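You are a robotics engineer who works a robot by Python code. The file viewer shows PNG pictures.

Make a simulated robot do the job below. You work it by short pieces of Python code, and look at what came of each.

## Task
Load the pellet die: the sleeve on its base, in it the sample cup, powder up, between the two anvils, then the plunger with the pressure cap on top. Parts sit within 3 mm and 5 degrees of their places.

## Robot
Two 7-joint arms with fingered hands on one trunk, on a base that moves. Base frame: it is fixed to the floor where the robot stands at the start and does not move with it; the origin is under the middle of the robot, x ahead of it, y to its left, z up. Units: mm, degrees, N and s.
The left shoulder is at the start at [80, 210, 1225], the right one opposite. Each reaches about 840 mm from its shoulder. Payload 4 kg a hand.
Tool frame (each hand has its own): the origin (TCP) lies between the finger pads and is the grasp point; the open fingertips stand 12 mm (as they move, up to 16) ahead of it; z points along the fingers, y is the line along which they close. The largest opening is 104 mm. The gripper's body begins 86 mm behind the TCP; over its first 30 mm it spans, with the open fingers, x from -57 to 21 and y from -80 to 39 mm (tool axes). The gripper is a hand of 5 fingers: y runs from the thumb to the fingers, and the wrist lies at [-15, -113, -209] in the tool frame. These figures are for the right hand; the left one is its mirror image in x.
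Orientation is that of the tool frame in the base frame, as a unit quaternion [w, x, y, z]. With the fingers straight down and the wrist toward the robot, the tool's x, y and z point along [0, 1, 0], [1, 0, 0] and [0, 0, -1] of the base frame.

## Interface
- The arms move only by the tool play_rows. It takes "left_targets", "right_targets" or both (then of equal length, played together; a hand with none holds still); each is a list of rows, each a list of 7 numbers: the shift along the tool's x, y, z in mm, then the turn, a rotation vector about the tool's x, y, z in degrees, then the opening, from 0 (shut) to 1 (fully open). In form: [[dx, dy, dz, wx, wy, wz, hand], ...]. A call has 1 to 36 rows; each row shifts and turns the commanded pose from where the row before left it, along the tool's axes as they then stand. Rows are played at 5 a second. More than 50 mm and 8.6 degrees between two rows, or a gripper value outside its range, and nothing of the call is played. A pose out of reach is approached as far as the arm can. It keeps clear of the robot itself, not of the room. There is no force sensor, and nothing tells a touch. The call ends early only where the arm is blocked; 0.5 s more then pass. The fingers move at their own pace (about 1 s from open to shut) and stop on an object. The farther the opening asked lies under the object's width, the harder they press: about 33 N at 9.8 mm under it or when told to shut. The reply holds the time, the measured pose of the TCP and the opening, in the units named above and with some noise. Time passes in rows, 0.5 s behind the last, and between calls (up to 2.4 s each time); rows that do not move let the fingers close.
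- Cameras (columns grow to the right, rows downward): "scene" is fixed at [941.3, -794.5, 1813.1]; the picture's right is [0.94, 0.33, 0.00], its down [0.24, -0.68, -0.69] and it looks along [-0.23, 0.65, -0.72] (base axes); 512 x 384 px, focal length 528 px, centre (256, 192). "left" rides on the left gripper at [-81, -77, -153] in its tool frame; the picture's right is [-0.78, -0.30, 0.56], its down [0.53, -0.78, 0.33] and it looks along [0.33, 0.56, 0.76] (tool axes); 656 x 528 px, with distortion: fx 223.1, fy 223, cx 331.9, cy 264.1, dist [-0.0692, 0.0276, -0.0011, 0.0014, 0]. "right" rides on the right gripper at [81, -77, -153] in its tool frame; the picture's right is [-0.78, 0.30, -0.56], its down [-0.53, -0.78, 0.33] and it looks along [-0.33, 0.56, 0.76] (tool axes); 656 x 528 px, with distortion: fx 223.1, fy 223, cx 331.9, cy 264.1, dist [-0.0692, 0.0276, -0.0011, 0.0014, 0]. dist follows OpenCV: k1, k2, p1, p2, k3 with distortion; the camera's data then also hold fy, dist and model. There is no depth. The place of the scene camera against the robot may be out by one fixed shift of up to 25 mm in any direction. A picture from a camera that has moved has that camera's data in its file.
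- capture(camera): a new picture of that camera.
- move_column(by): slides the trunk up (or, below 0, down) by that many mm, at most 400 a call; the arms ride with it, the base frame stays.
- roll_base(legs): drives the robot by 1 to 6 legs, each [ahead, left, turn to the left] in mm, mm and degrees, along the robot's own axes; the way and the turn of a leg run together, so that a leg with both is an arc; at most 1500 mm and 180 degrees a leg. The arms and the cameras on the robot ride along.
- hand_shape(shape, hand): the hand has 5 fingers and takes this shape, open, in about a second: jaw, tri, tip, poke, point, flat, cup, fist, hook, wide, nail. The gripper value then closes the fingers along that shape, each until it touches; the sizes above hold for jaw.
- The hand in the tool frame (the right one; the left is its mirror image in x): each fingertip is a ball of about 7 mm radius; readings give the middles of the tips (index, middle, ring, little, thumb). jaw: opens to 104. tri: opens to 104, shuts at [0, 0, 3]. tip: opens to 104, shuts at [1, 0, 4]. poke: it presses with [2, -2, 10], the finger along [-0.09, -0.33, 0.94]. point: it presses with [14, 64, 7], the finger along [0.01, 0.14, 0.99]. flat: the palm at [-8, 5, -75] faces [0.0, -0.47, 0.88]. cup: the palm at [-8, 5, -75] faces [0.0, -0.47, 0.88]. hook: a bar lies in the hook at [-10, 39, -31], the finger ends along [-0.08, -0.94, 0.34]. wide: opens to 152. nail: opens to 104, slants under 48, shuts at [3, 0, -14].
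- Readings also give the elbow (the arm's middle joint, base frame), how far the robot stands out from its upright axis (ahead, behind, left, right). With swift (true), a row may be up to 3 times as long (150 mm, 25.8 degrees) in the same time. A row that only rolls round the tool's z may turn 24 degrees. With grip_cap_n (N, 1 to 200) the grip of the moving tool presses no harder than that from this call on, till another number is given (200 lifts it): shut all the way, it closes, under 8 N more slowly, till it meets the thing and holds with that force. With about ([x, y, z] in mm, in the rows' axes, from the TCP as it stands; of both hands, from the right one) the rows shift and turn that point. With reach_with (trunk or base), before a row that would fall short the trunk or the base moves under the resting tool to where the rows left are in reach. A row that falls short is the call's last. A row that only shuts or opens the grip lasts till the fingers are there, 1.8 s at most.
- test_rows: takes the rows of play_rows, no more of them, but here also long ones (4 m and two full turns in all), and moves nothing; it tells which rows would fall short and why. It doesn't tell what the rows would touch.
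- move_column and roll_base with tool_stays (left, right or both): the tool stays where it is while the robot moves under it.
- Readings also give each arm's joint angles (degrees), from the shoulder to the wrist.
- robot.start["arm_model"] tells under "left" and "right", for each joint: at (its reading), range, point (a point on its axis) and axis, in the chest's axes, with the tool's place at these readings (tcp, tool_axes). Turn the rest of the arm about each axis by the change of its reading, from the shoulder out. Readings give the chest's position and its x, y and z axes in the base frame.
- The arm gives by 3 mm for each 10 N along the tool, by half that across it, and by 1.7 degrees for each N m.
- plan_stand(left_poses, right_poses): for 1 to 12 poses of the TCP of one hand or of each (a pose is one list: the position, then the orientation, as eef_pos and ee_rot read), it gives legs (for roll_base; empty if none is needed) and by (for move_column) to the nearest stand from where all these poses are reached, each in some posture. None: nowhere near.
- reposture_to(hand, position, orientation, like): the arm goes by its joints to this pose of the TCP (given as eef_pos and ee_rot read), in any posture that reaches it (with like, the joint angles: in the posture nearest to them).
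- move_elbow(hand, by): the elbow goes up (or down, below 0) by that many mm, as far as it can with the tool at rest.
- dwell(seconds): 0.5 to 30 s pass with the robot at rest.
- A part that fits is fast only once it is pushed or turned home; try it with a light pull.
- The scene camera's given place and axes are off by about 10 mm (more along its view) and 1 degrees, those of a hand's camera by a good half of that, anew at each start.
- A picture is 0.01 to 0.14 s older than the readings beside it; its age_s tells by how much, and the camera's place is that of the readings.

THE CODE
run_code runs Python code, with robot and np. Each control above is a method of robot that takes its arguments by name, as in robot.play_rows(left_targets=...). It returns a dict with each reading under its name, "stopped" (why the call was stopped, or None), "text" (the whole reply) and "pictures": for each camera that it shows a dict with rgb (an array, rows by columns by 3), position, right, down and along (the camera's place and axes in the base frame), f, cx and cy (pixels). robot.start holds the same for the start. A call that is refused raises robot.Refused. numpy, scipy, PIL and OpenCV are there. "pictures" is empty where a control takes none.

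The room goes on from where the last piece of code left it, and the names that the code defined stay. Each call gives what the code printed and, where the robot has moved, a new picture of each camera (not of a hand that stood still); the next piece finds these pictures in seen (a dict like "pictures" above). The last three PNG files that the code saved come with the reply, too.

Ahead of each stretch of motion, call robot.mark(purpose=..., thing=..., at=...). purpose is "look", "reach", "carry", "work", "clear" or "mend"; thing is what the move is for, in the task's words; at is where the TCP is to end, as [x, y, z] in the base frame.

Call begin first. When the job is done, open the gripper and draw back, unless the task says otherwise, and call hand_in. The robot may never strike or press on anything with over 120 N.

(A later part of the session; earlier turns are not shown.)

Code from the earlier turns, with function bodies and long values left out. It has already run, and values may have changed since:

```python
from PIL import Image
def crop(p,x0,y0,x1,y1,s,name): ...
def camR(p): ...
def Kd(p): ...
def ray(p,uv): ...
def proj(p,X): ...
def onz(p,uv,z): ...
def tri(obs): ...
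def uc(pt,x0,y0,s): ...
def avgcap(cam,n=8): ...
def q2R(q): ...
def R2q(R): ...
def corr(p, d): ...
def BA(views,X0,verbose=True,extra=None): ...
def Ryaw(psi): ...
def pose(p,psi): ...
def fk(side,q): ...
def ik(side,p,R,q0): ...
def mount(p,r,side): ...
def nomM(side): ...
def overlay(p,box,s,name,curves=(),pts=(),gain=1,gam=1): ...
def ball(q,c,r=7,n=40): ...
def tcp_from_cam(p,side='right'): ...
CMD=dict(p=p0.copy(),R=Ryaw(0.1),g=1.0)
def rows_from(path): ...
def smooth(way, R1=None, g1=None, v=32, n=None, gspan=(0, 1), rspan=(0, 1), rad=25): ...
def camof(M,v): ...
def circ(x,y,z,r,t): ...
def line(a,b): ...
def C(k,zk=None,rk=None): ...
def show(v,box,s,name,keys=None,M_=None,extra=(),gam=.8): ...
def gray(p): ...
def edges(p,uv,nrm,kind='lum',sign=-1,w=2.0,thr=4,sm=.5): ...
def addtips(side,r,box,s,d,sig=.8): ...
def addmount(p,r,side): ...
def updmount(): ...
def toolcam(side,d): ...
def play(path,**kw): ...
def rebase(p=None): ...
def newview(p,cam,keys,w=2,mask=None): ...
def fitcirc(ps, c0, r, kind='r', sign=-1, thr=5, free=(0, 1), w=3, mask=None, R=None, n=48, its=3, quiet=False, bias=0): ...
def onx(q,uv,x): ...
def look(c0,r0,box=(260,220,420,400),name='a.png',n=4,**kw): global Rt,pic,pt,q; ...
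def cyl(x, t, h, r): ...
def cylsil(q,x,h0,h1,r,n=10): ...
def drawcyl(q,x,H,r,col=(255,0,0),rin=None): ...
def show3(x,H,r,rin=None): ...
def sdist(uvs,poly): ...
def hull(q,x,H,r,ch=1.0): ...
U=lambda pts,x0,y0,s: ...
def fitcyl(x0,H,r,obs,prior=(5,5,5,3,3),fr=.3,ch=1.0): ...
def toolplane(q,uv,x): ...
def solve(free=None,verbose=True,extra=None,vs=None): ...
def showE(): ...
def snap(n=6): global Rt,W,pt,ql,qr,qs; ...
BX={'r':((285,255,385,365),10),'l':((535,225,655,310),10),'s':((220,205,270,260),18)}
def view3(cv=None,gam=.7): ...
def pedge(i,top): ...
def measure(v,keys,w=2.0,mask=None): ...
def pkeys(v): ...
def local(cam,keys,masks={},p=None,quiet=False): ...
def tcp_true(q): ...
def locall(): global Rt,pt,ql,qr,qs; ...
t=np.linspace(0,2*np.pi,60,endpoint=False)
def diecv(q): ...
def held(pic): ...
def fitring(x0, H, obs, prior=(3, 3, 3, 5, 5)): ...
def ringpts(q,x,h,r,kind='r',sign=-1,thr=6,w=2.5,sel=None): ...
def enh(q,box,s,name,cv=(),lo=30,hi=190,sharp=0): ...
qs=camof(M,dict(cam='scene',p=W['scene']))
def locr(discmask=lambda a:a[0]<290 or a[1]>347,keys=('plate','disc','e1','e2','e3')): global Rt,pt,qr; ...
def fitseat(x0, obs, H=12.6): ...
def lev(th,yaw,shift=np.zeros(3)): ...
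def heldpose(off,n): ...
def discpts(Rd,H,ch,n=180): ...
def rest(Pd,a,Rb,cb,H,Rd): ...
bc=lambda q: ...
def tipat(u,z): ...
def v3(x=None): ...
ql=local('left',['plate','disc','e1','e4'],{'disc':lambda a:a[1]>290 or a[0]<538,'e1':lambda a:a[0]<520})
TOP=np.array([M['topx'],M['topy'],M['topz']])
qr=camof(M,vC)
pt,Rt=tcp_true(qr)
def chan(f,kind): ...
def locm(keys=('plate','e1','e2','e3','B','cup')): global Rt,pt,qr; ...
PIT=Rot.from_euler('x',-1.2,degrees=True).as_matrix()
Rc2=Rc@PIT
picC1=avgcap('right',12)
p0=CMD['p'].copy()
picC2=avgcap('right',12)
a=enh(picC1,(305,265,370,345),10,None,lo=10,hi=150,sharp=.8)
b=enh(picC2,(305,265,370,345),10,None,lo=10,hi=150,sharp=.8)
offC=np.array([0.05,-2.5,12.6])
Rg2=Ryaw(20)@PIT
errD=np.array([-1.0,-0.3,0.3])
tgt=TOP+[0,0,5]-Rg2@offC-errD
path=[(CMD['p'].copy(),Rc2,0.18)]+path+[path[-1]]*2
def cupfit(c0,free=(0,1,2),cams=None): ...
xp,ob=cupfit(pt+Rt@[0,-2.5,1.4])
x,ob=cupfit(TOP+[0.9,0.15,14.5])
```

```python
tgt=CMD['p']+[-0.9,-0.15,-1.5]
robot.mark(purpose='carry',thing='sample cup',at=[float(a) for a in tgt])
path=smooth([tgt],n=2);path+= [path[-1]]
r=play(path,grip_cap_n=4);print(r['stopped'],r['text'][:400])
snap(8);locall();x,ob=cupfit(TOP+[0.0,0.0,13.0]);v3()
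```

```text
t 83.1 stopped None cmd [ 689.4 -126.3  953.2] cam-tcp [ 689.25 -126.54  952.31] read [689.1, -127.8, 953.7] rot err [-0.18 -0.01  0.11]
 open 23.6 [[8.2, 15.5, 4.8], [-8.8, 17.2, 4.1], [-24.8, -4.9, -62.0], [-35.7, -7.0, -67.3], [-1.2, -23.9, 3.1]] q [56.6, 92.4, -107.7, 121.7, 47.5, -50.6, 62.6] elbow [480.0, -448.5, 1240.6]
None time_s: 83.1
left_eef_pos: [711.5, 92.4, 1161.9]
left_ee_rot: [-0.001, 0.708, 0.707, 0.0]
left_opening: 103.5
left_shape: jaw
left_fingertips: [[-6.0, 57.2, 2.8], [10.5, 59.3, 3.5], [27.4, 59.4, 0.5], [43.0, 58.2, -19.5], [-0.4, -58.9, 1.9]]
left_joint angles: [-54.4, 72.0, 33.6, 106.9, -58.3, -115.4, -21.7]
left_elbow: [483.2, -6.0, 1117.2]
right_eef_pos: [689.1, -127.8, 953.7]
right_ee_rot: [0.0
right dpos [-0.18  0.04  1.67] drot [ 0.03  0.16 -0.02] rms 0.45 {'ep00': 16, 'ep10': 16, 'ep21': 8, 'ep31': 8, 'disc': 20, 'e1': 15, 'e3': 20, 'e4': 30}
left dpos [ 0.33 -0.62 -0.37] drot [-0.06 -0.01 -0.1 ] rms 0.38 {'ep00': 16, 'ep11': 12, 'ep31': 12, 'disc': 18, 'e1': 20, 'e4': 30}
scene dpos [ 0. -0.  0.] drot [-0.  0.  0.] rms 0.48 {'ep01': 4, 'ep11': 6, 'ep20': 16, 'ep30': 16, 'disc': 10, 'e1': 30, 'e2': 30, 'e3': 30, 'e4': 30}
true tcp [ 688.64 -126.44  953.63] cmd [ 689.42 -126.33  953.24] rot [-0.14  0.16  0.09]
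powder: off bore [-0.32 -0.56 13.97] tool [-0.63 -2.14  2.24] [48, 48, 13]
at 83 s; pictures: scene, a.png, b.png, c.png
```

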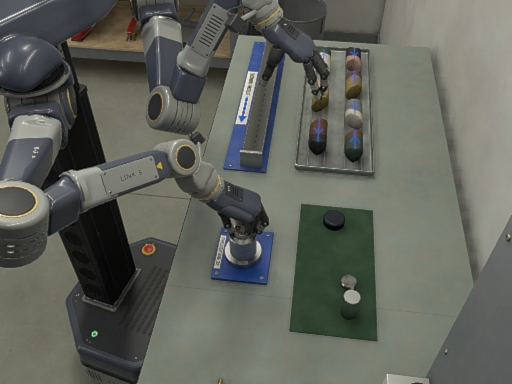

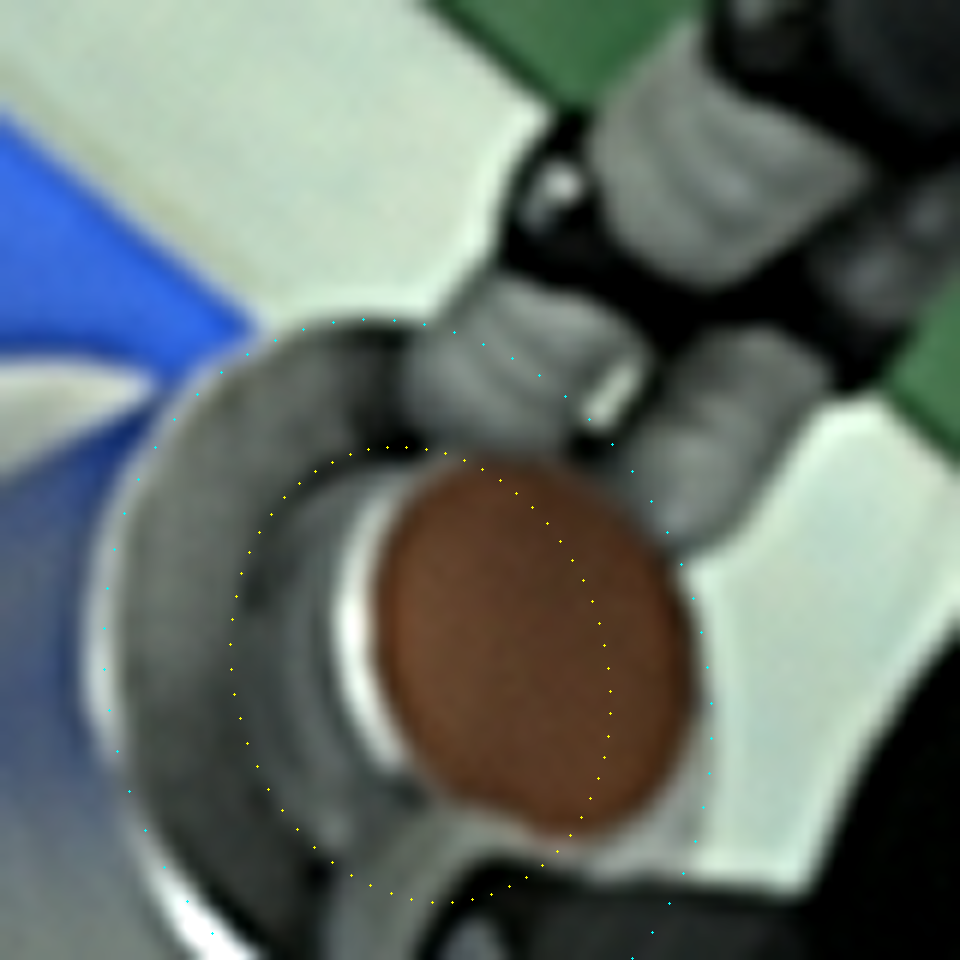

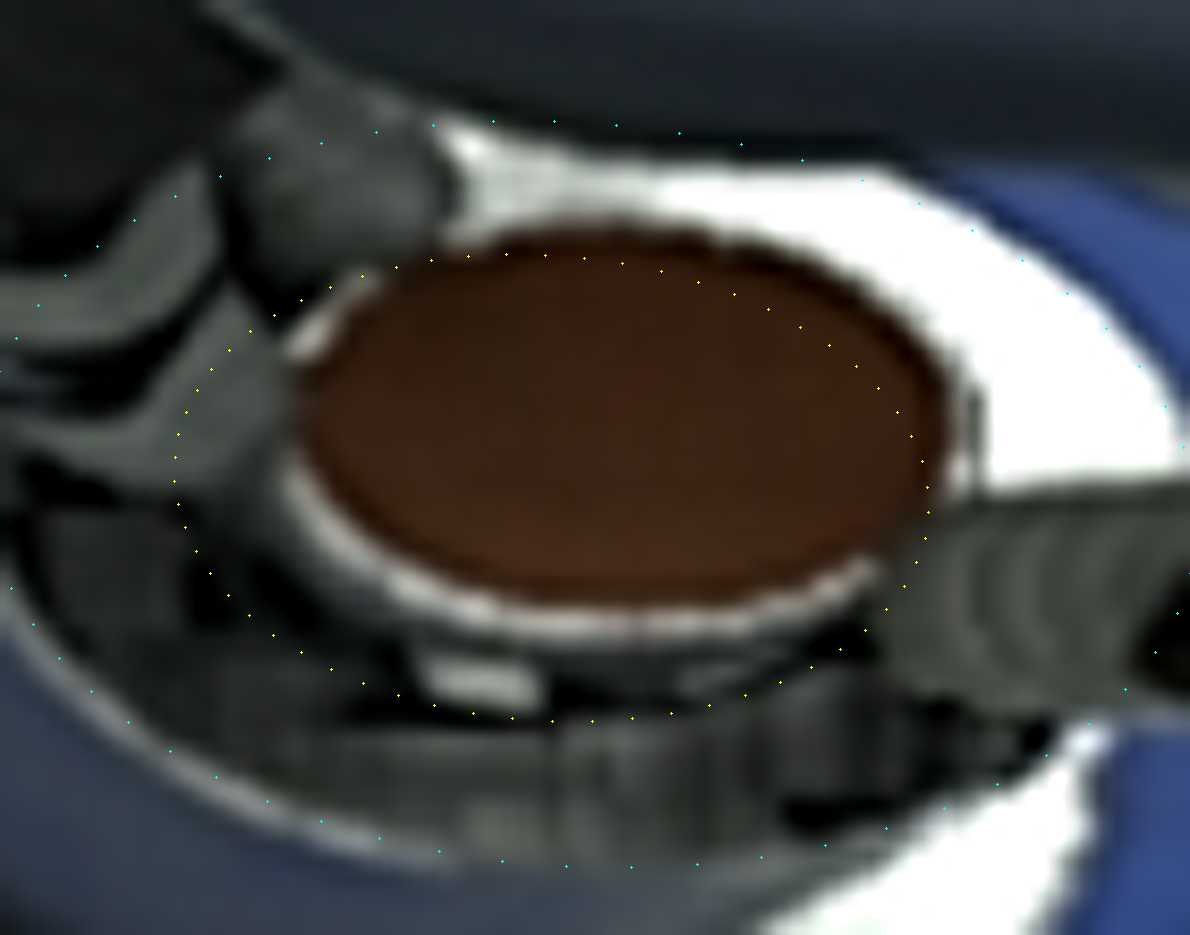

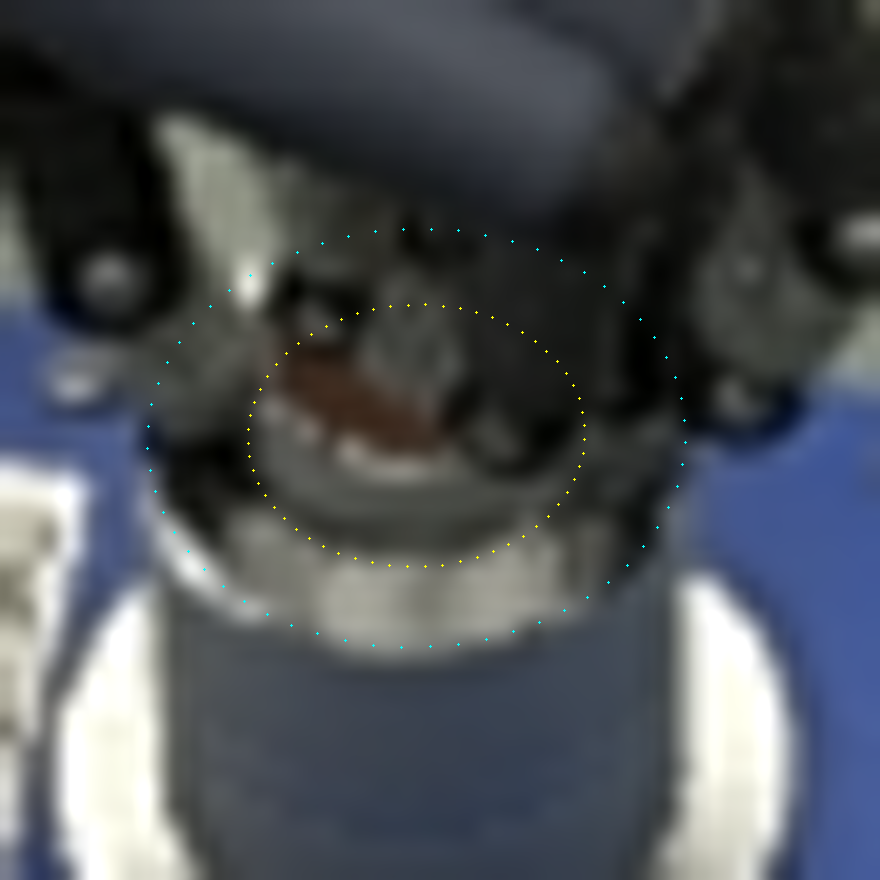

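```python
tgt=CMD['p']+[0.2,0.35,-3.0]
robot.mark(purpose='carry',thing='sample cup',at=[float(a) for a in tgt])
path=smooth([tgt],n=3);path+= [path[-1]]
r=play(path,grip_cap_n=4)
snap(8);locall();x,ob=cupfit(TOP+[0.0,0.0,11.0]);v3()
```

```text
t 84.0 stopped None cmd [ 689.6 -126.   950.2] cam-tcp [ 688.59 -127.16  949.82] read [689.4, -126.3, 949.6] rot err [-0.26 -0.02  0.1 ]
 open 23.6 [[8.2, 15.5, 4.8], [-8.8, 17.2, 4.1], [-24.8, -4.9, -62.0], [-35.7, -7.0, -67.3], [-1.2, -23.9, 3.1]] q [56.4, 91.8, -108.1, 121.4, 46.7, -50.7, 62.8] elbow [480.8, -450.2, 1242.3]
right dpos [0.96 1.04 1.19] drot [ 0.1   0.16 -0.05] rms 0.47 {'ep00': 16, 'ep10': 16, 'ep21': 8, 'ep31': 8, 'disc': 20, 'e1': 15, 'e3': 20, 'e4': 30}
left dpos [ 0.28 -0.6  -0.43] drot [-0.06 -0.02 -0.09] rms 0.39 {'ep00': 16, 'ep11': 12, 'ep31': 12, 'disc': 18, 'e1': 20, 'e4': 30}
scene dpos [ 0. -0.  0.] drot [-0.  0.  0.] rms 0.48 {'ep01': 4, 'ep11': 6, 'ep20': 16, 'ep30': 16, 'disc': 9, 'e1': 30, 'e2': 30, 'e3': 30, 'e4': 30}
true tcp [ 689.08 -125.95  950.57] cmd [ 689.62 -125.98  950.24] rot [-0.16  0.14  0.05]
powder: off bore [ 0.07 -0.04 10.98] tool [-0.59 -2.18  2.17] [48, 48, 12]
at 84 s; pictures: scene, right, a.png, b.png, c.png
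```

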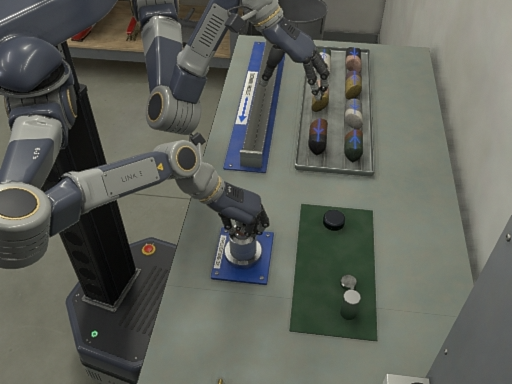

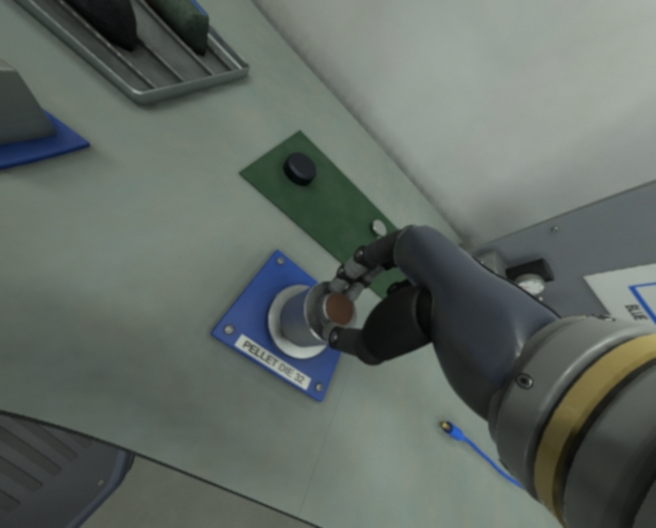

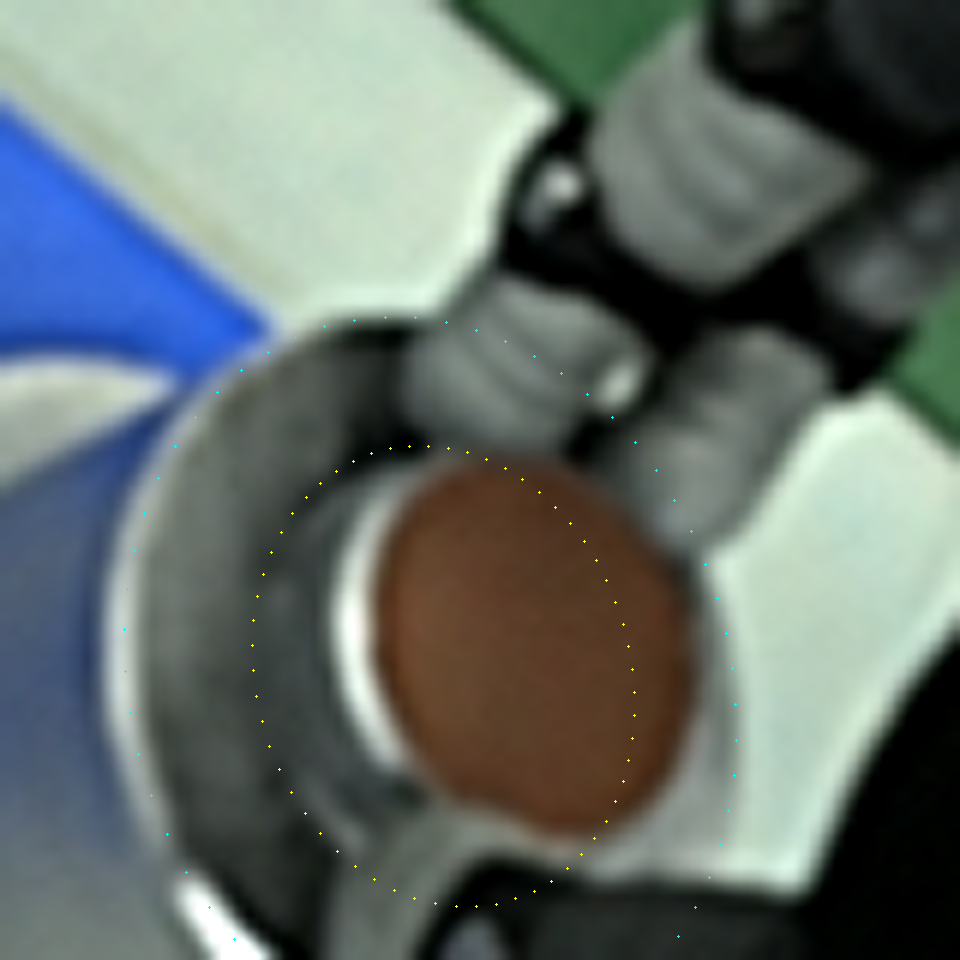

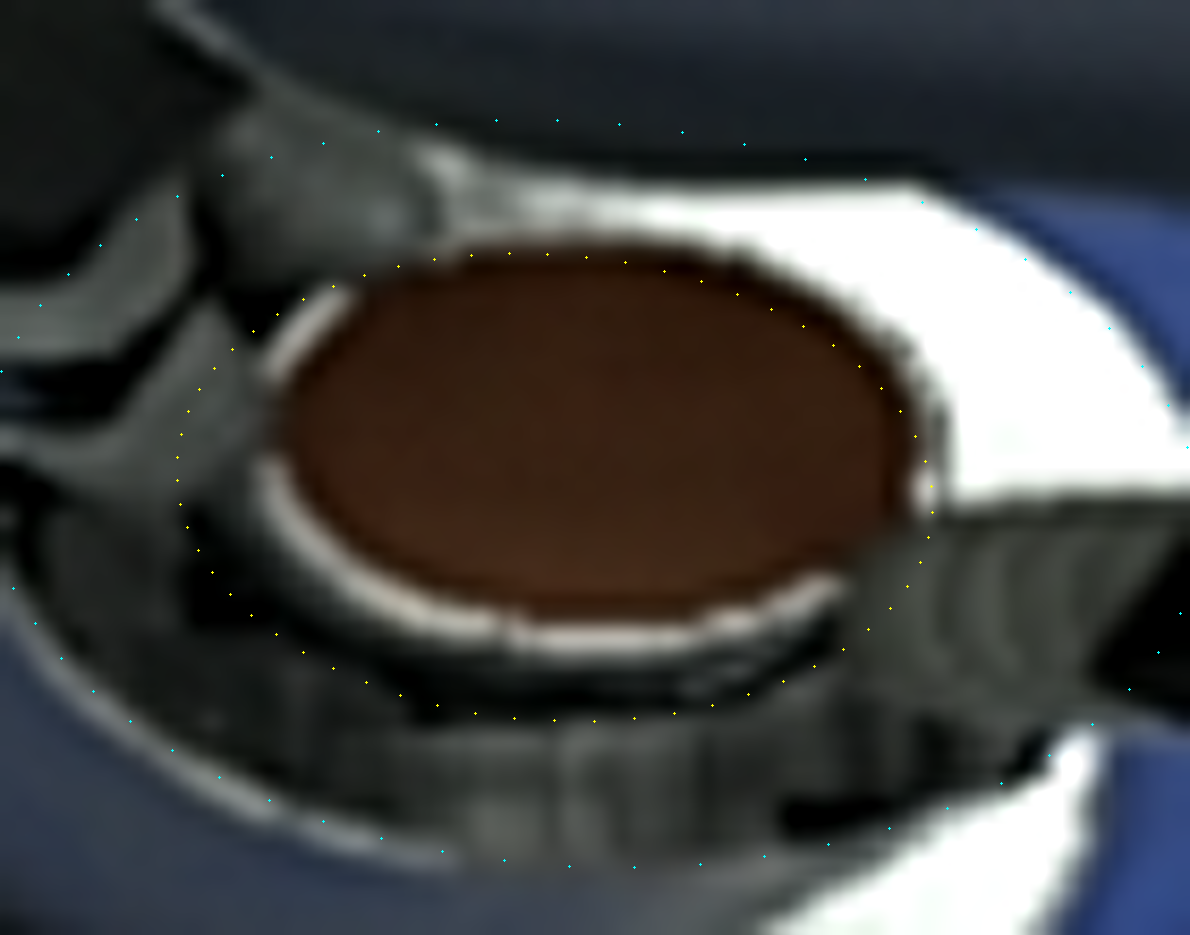

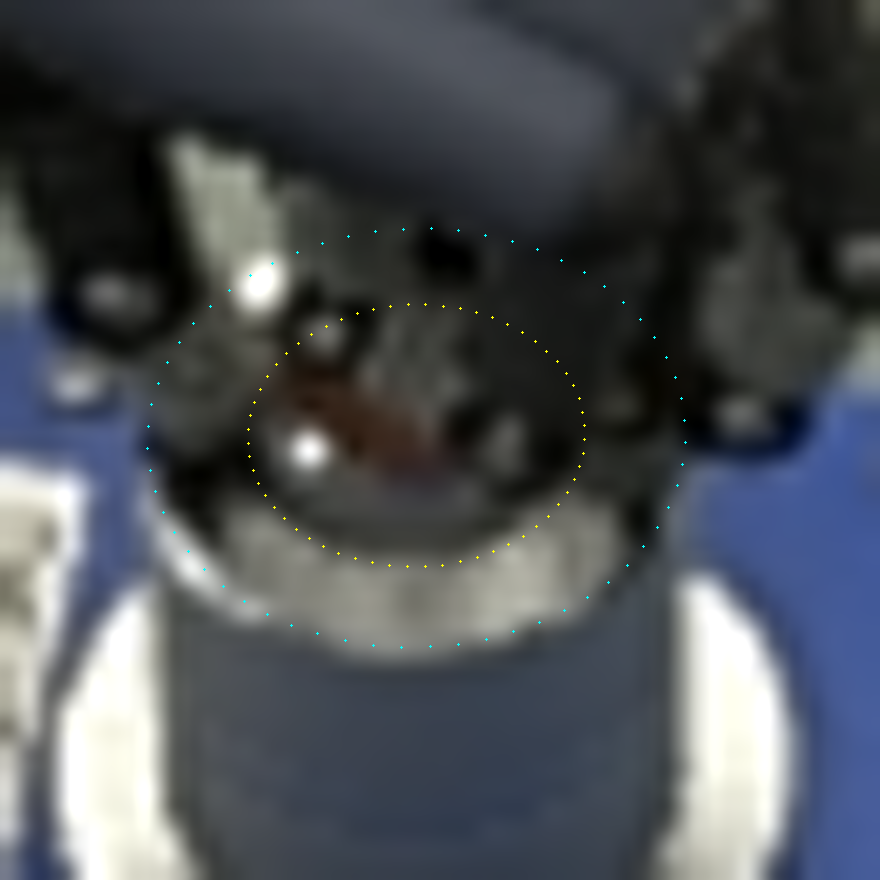

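```python
tgt=CMD['p']+[0,0,-1.8]
robot.mark(purpose='carry',thing='sample cup',at=[float(a) for a in tgt])
path=smooth([tgt],n=3);path+= [path[-1]]
r=play(path,grip_cap_n=4)
snap(8);locall();x,ob=cupfit(TOP+[0.0,0.0,9.2]);v3()
```

```text
t 84.9 stopped None cmd [ 689.6 -126.   948.4] cam-tcp [ 688.95 -126.24  948.35] read [688.8, -125.4, 951.2] rot err [-0.17 -0.04  0.1 ]
 open 24.4 [[10.0, 15.9, 4.0], [-8.8, 17.2, 4.1], [-24.8, -4.9, -62.0], [-35.7, -7.0, -67.3], [-1.2, -23.9, 3.1]] q [56.4, 91.7, -108.2, 121.5, 46.6, -50.8, 62.8] elbow [480.8, -450.5, 1241.3]
right dpos [-0.1   0.32  2.12] drot [ 0.04  0.21 -0.01] rms 0.48 {'ep00': 16, 'ep10': 16, 'ep21': 8, 'ep31': 8, 'disc': 19, 'e1': 14, 'e3': 20, 'e4': 30}
left dpos [ 0.25 -0.51 -0.29] drot [-0.06 -0.03 -0.11] rms 0.45 {'ep00': 16, 'ep11': 12, 'ep31': 11, 'disc': 18, 'e1': 20, 'e4': 30}
scene dpos [ 0. -0.  0.] drot [0. 0. 0.] rms 0.48 {'ep01': 4, 'ep11': 6, 'ep20': 16, 'ep30': 16, 'disc': 10, 'e1': 30, 'e2': 30, 'e3': 30, 'e4': 30}
true tcp [ 688.28 -125.83  950.04] cmd [ 689.62 -125.98  948.44] rot [-0.13  0.17  0.09]
powder: off bore [-0.69  0.27 10.49] tool [-0.43 -2.07  2.13] [48, 48, 11]
at 85 s; pictures: scene, a.png, b.png, c.png
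```

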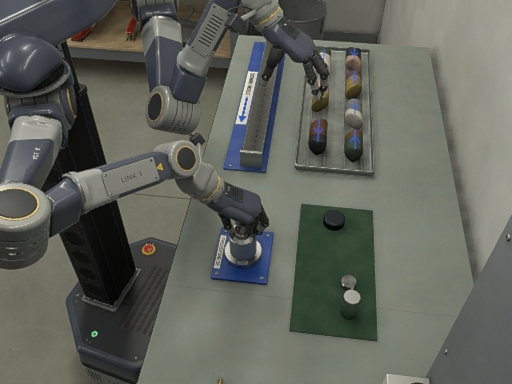

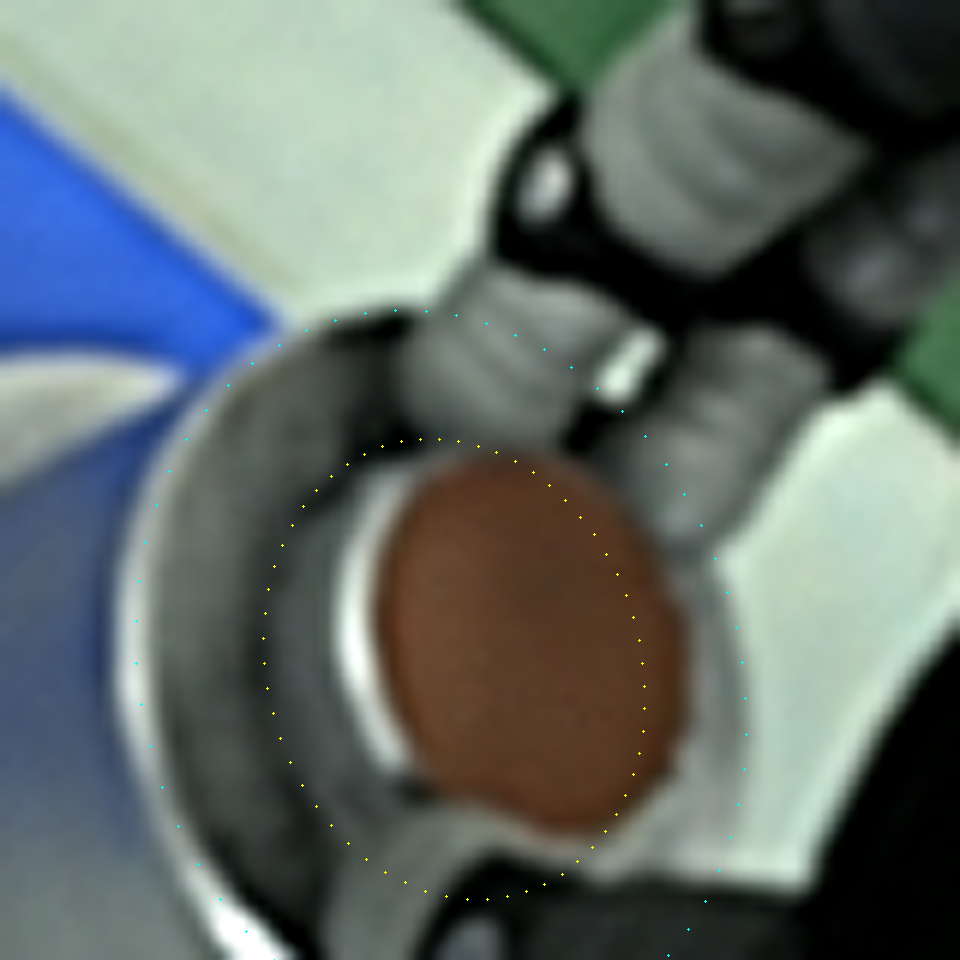

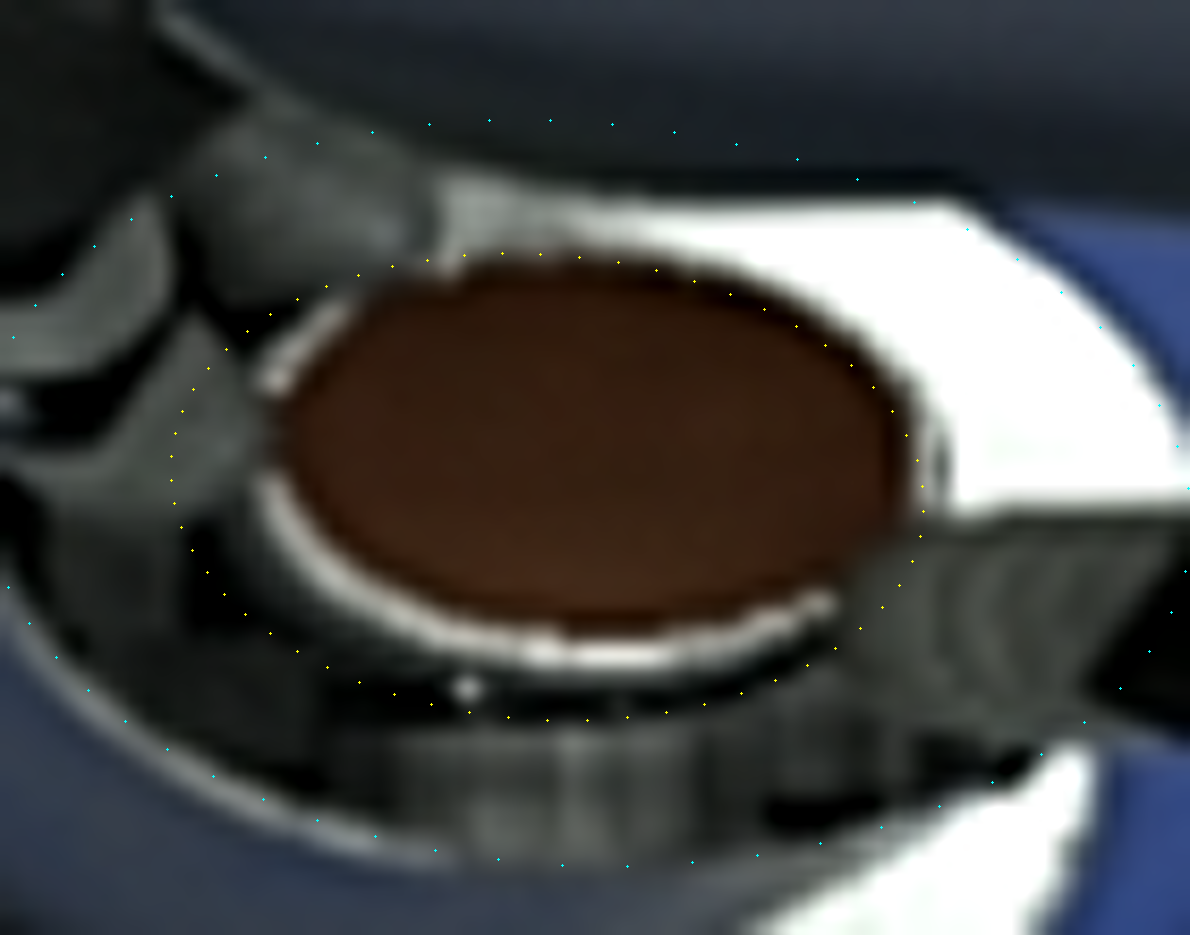

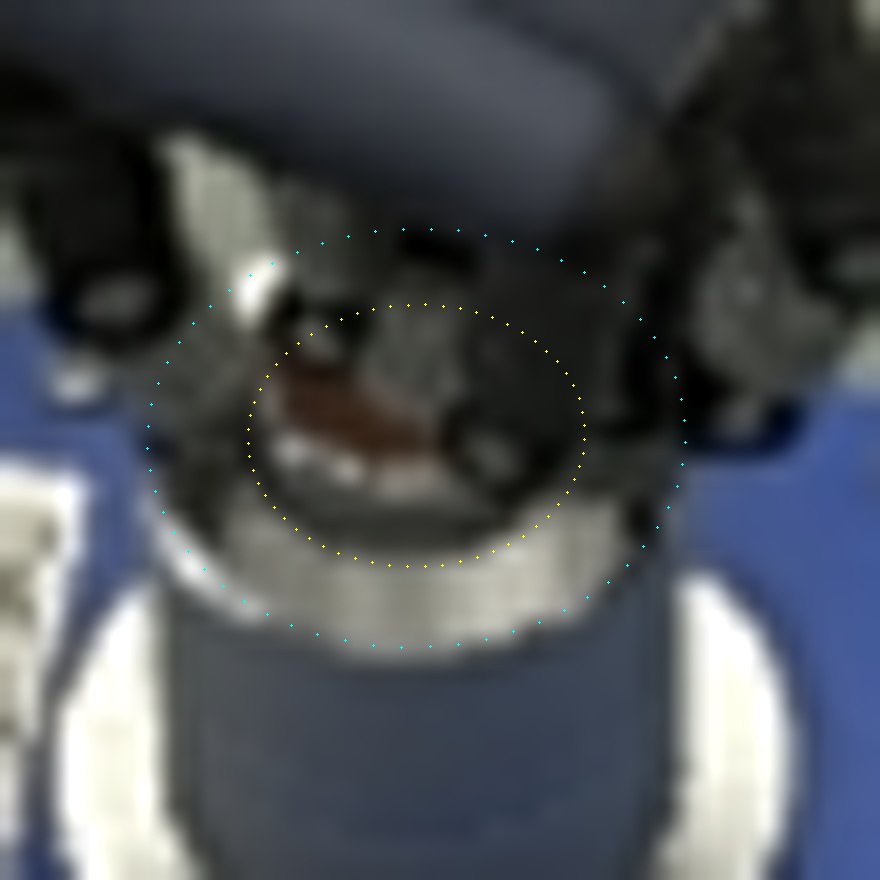

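```python
tgt=CMD['p']+[0.45,-0.15,0.9]
robot.mark(purpose='carry',thing='sample cup',at=[float(a) for a in tgt])
path=smooth([tgt],n=2);path+= [path[-1]]
r=play(path,grip_cap_n=4)
snap(8);locall();x,ob=cupfit(TOP+[0.0,0.0,10.4]);v3()
```

```text
t 85.6 stopped None cmd [ 690.1 -126.1  949.3] cam-tcp [ 689.21 -126.67  948.49] read [689.1, -125.8, 951.3] rot err [-0.2   0.01  0.12]
 open 24.5 [[10.0, 15.9, 4.0], [-9.2, 17.0, 3.7], [-24.8, -4.9, -62.0], [-35.7, -7.0, -67.3], [-0.5, -24.2, 2.5]] q [56.5, 91.8, -108.2, 121.4, 46.8, -50.7, 62.6] elbow [482.7, -449.3, 1242.5]
right dpos [-0.04  0.32  2.01] drot [ 0.04  0.2  -0.01] rms 0.49 {'ep00': 16, 'ep10': 16, 'ep21': 8, 'ep31': 8, 'disc': 20, 'e1': 14, 'e3': 20, 'e4': 30}
left dpos [ 0.36 -0.56 -0.39] drot [-0.06 -0.02 -0.09] rms 0.35 {'ep00': 16, 'ep11': 12, 'ep31': 11, 'disc': 18, 'e1': 20, 'e4': 30}
scene dpos [ 0. -0.  0.] drot [0. 0. 0.] rms 0.47 {'ep01': 3, 'ep11': 5, 'ep20': 16, 'ep30': 16, 'disc': 10, 'e1': 30, 'e2': 30, 'e3': 30, 'e4': 30}
true tcp [ 688.64 -126.26  950.08] cmd [ 690.07 -126.13  949.34] rot [-0.16  0.21  0.1 ]
powder: off bore [-0.46 -0.02 10.38] tool [-0.24 -2.14  2.27] [48, 48, 11]
at 86 s; pictures: scene, a.png, b.png, c.png
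```

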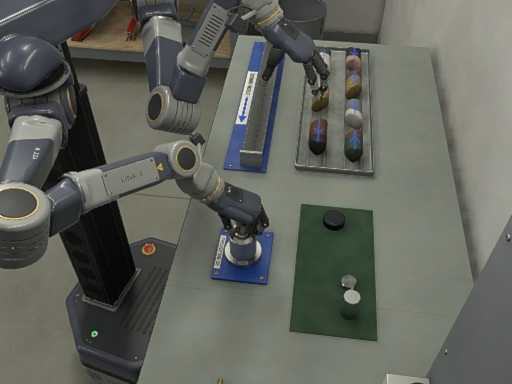

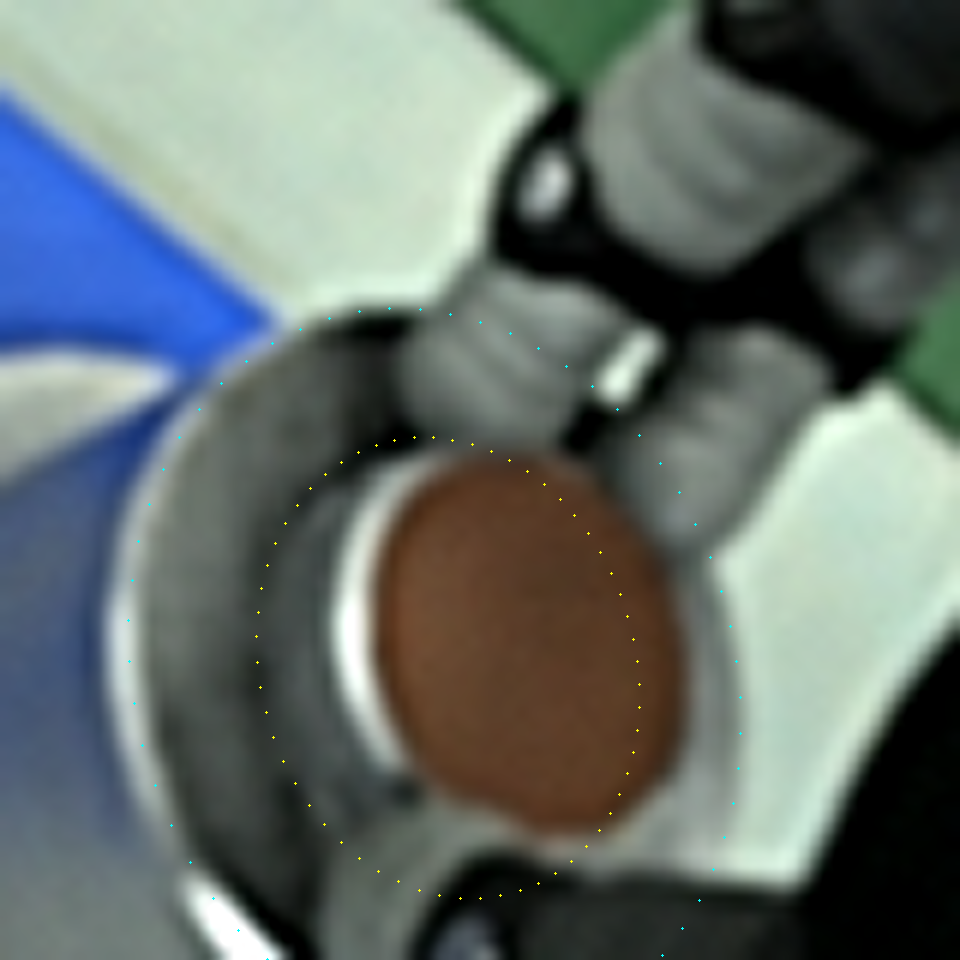

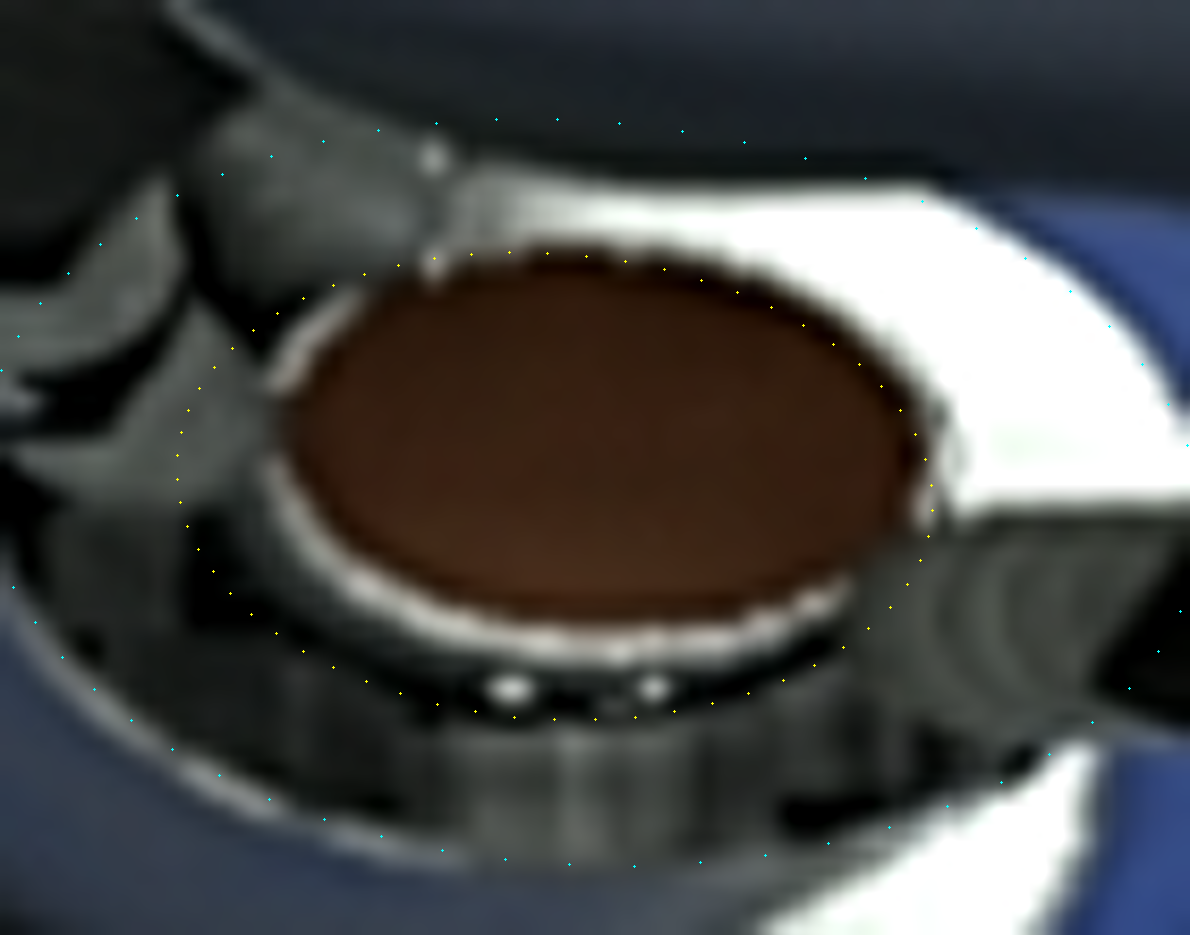

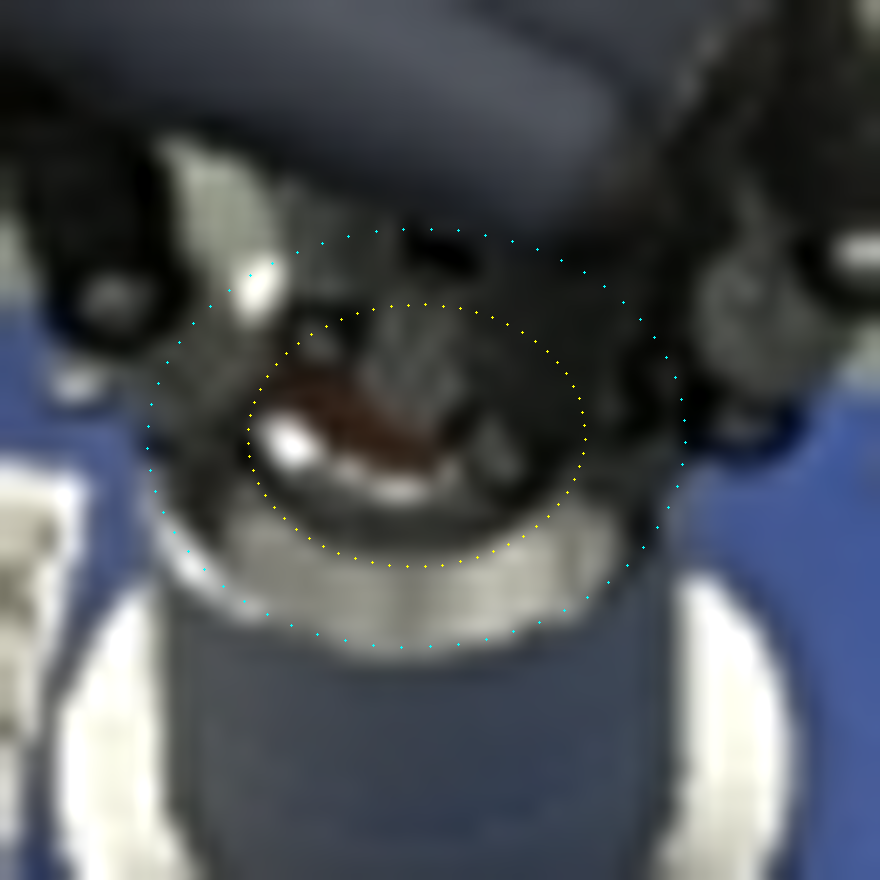

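```python
tgt=CMD['p']+[0.2,0.0,0.0]
robot.mark(purpose='carry',thing='sample cup',at=[float(a) for a in tgt])
path=[(tgt,CMD['R'],0.23)]*2
r=play(path,grip_cap_n=1.5)
snap(8);locall();x,ob=cupfit(TOP+[0.0,0.0,10.4]);v3()
```

```text
t 86.5 stopped None cmd [ 690.3 -126.1  949.3] cam-tcp [ 690.01 -127.12  949.96] read [689.3, -125.5, 951.4] rot err [-0.12  0.1   0.16]
 open 24.4 [[10.5, 16.4, 4.6], [-8.7, 18.4, 4.0], [-24.8, -4.9, -62.0], [-35.7, -7.0, -67.3], [0.3, -25.0, 3.1]] q [56.4, 91.8, -108.1, 121.2, 47.0, -50.6, 62.5] elbow [482.7, -449.3, 1242.5]
right dpos [-0.08  1.16  0.67] drot [ 0.02  0.18 -0.08] rms 0.44 {'ep00': 16, 'ep10': 16, 'ep21': 8, 'ep31': 8, 'disc': 20, 'e1': 15, 'e3': 20, 'e4': 30}
left dpos [ 0.33 -0.57 -0.39] drot [-0.06 -0.01 -0.1 ] rms 0.38 {'ep00': 16, 'ep11': 12, 'ep31': 11, 'disc': 18, 'e1': 20, 'e4': 30}
scene dpos [ 0. -0.  0.] drot [0. 0. 0.] rms 0.48 {'ep01': 3, 'ep11': 6, 'ep20': 16, 'ep30': 16, 'disc': 9, 'e1': 30, 'e2': 30, 'e3': 30, 'e4': 30}
true tcp [ 689.37 -126.05  950.27] cmd [ 690.27 -126.13  949.34] rot [-0.1   0.28  0.08]
powder: off bore [-0.05  0.21 10.38] tool [-0.12 -2.44  2.47] [48, 48, 14]
at 87 s; pictures: scene, a.png, b.png, c.png
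```

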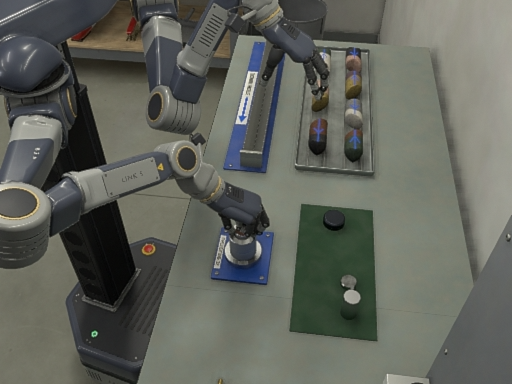

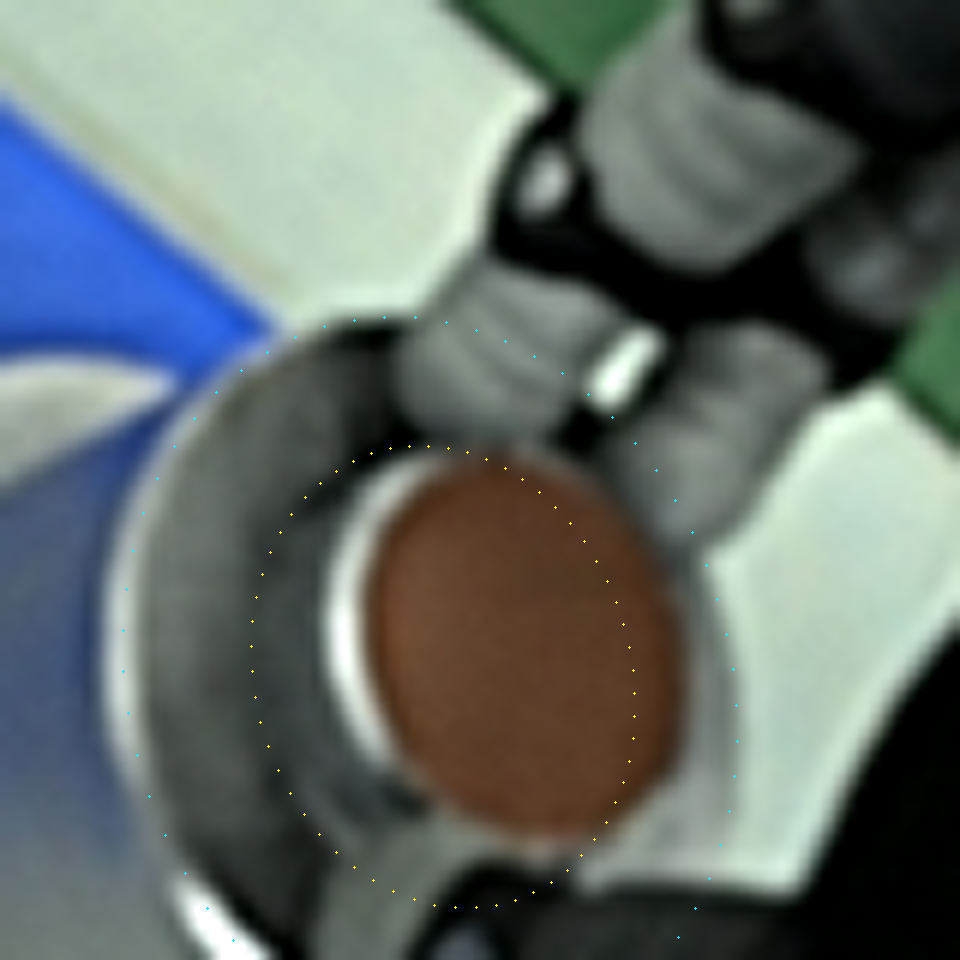

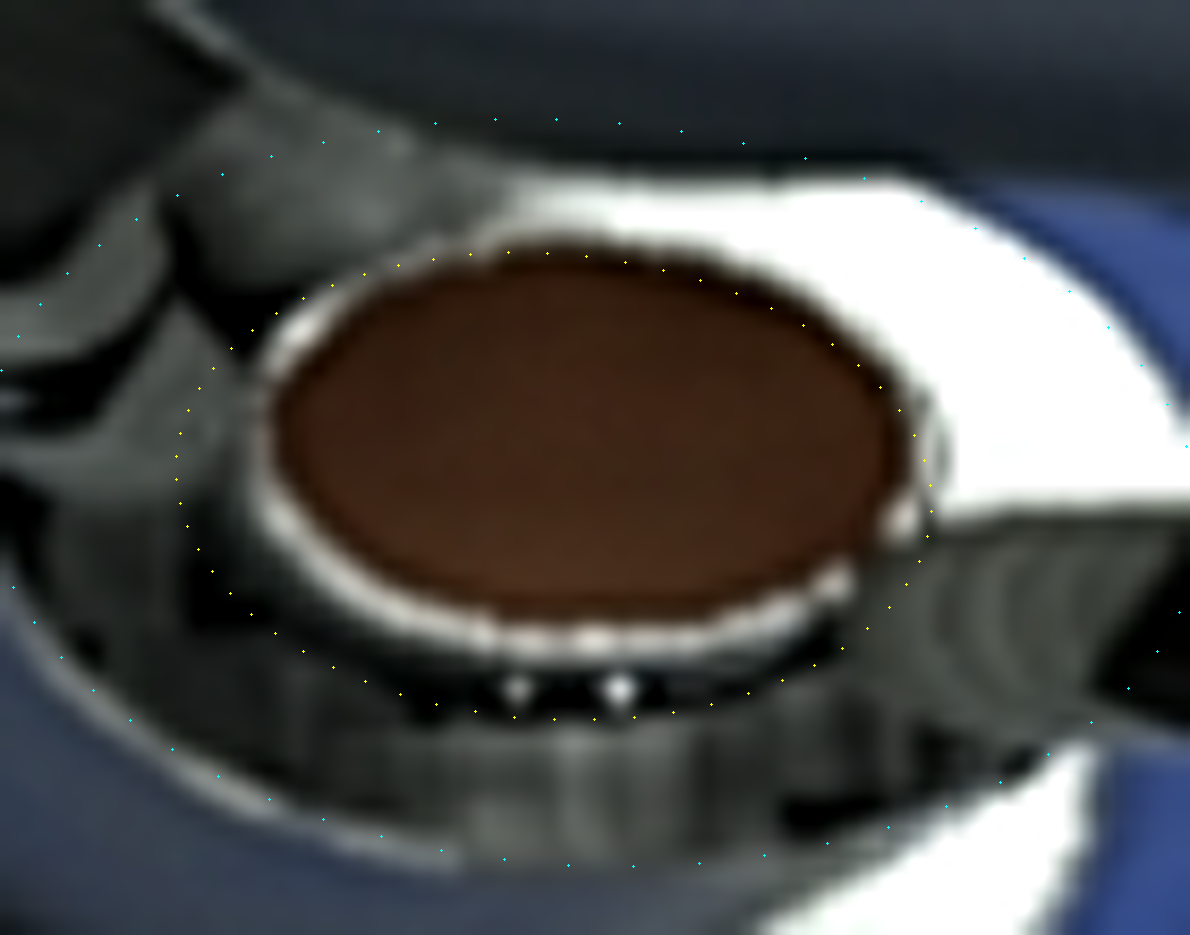

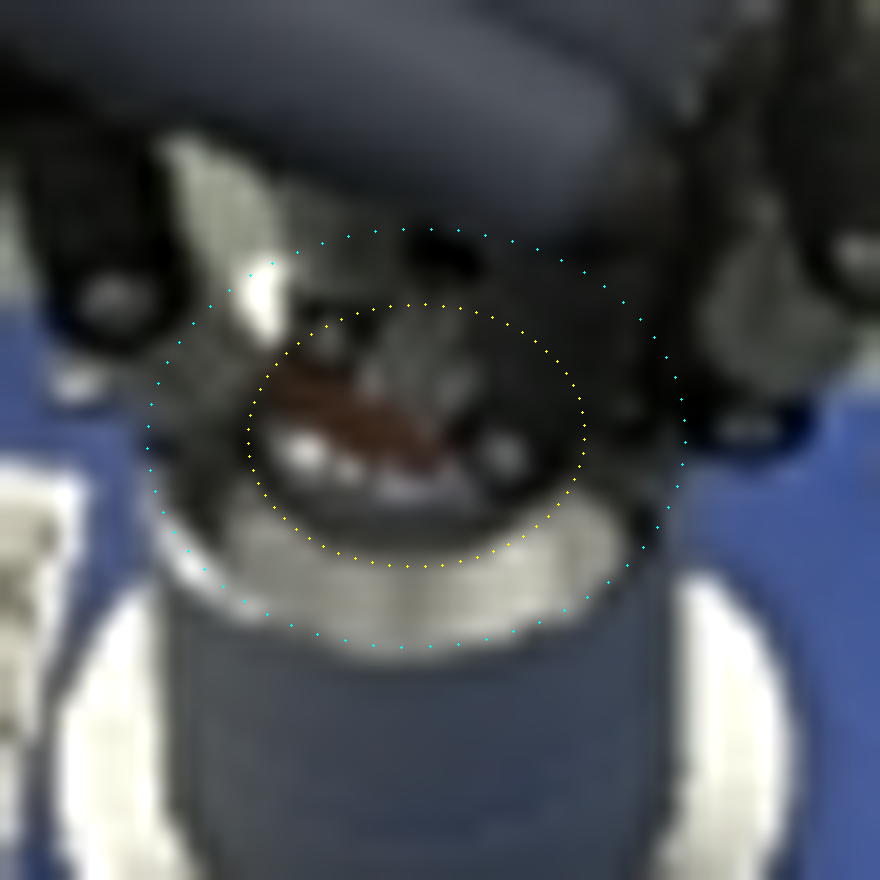

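```python
robot.mark(purpose='clear',thing='sample cup',at=[float(a) for a in CMD['p']])
path=[(CMD['p'].copy(),CMD['R'],0.42)]
r=play(path)
snap(8);locall();v3()
```

```text
t 87.8 stopped None cmd [ 690.3 -126.1  949.3] cam-tcp [ 689.51 -125.98  948.61] read [688.7, -125.7, 950.6] rot err [-0.23  0.07  0.06]
 open 44.9 [[9.5, 28.9, 3.8], [-9.5, 28.8, 4.0], [-24.8, -6.0, -56.9], [-35.3, -8.7, -61.8], [-0.9, -29.6, 3.1]] q [56.5, 91.6, -108.2, 121.3, 46.6, -50.6, 62.7] elbow [481.0, -450.4, 1241.3]
right dpos [ 0.08 -0.45  1.26] drot [0.08 0.12 0.01] rms 0.47 {'ep00': 16, 'ep10': 16, 'ep21': 7, 'ep31': 8, 'disc': 20, 'e1': 15, 'e3': 20, 'e4': 30}
left dpos [ 0.32 -0.53 -0.45] drot [-0.07 -0.02 -0.09] rms 0.37 {'ep00': 16, 'ep11': 12, 'ep31': 9, 'disc': 18, 'e1': 20, 'e4': 30}
scene dpos [ 0. -0.  0.] drot [-0.  0.  0.] rms 0.47 {'ep11': 5, 'ep20': 16, 'ep30': 16, 'disc': 9, 'e1': 30, 'e2': 30, 'e3': 30, 'e4': 30}
true tcp [ 689.27 -126.21  949.57] cmd [ 690.27 -126.13  949.34] rot [-0.16  0.2   0.06]
at 88 s; pictures: scene, right, a.png, b.png, c.png
```

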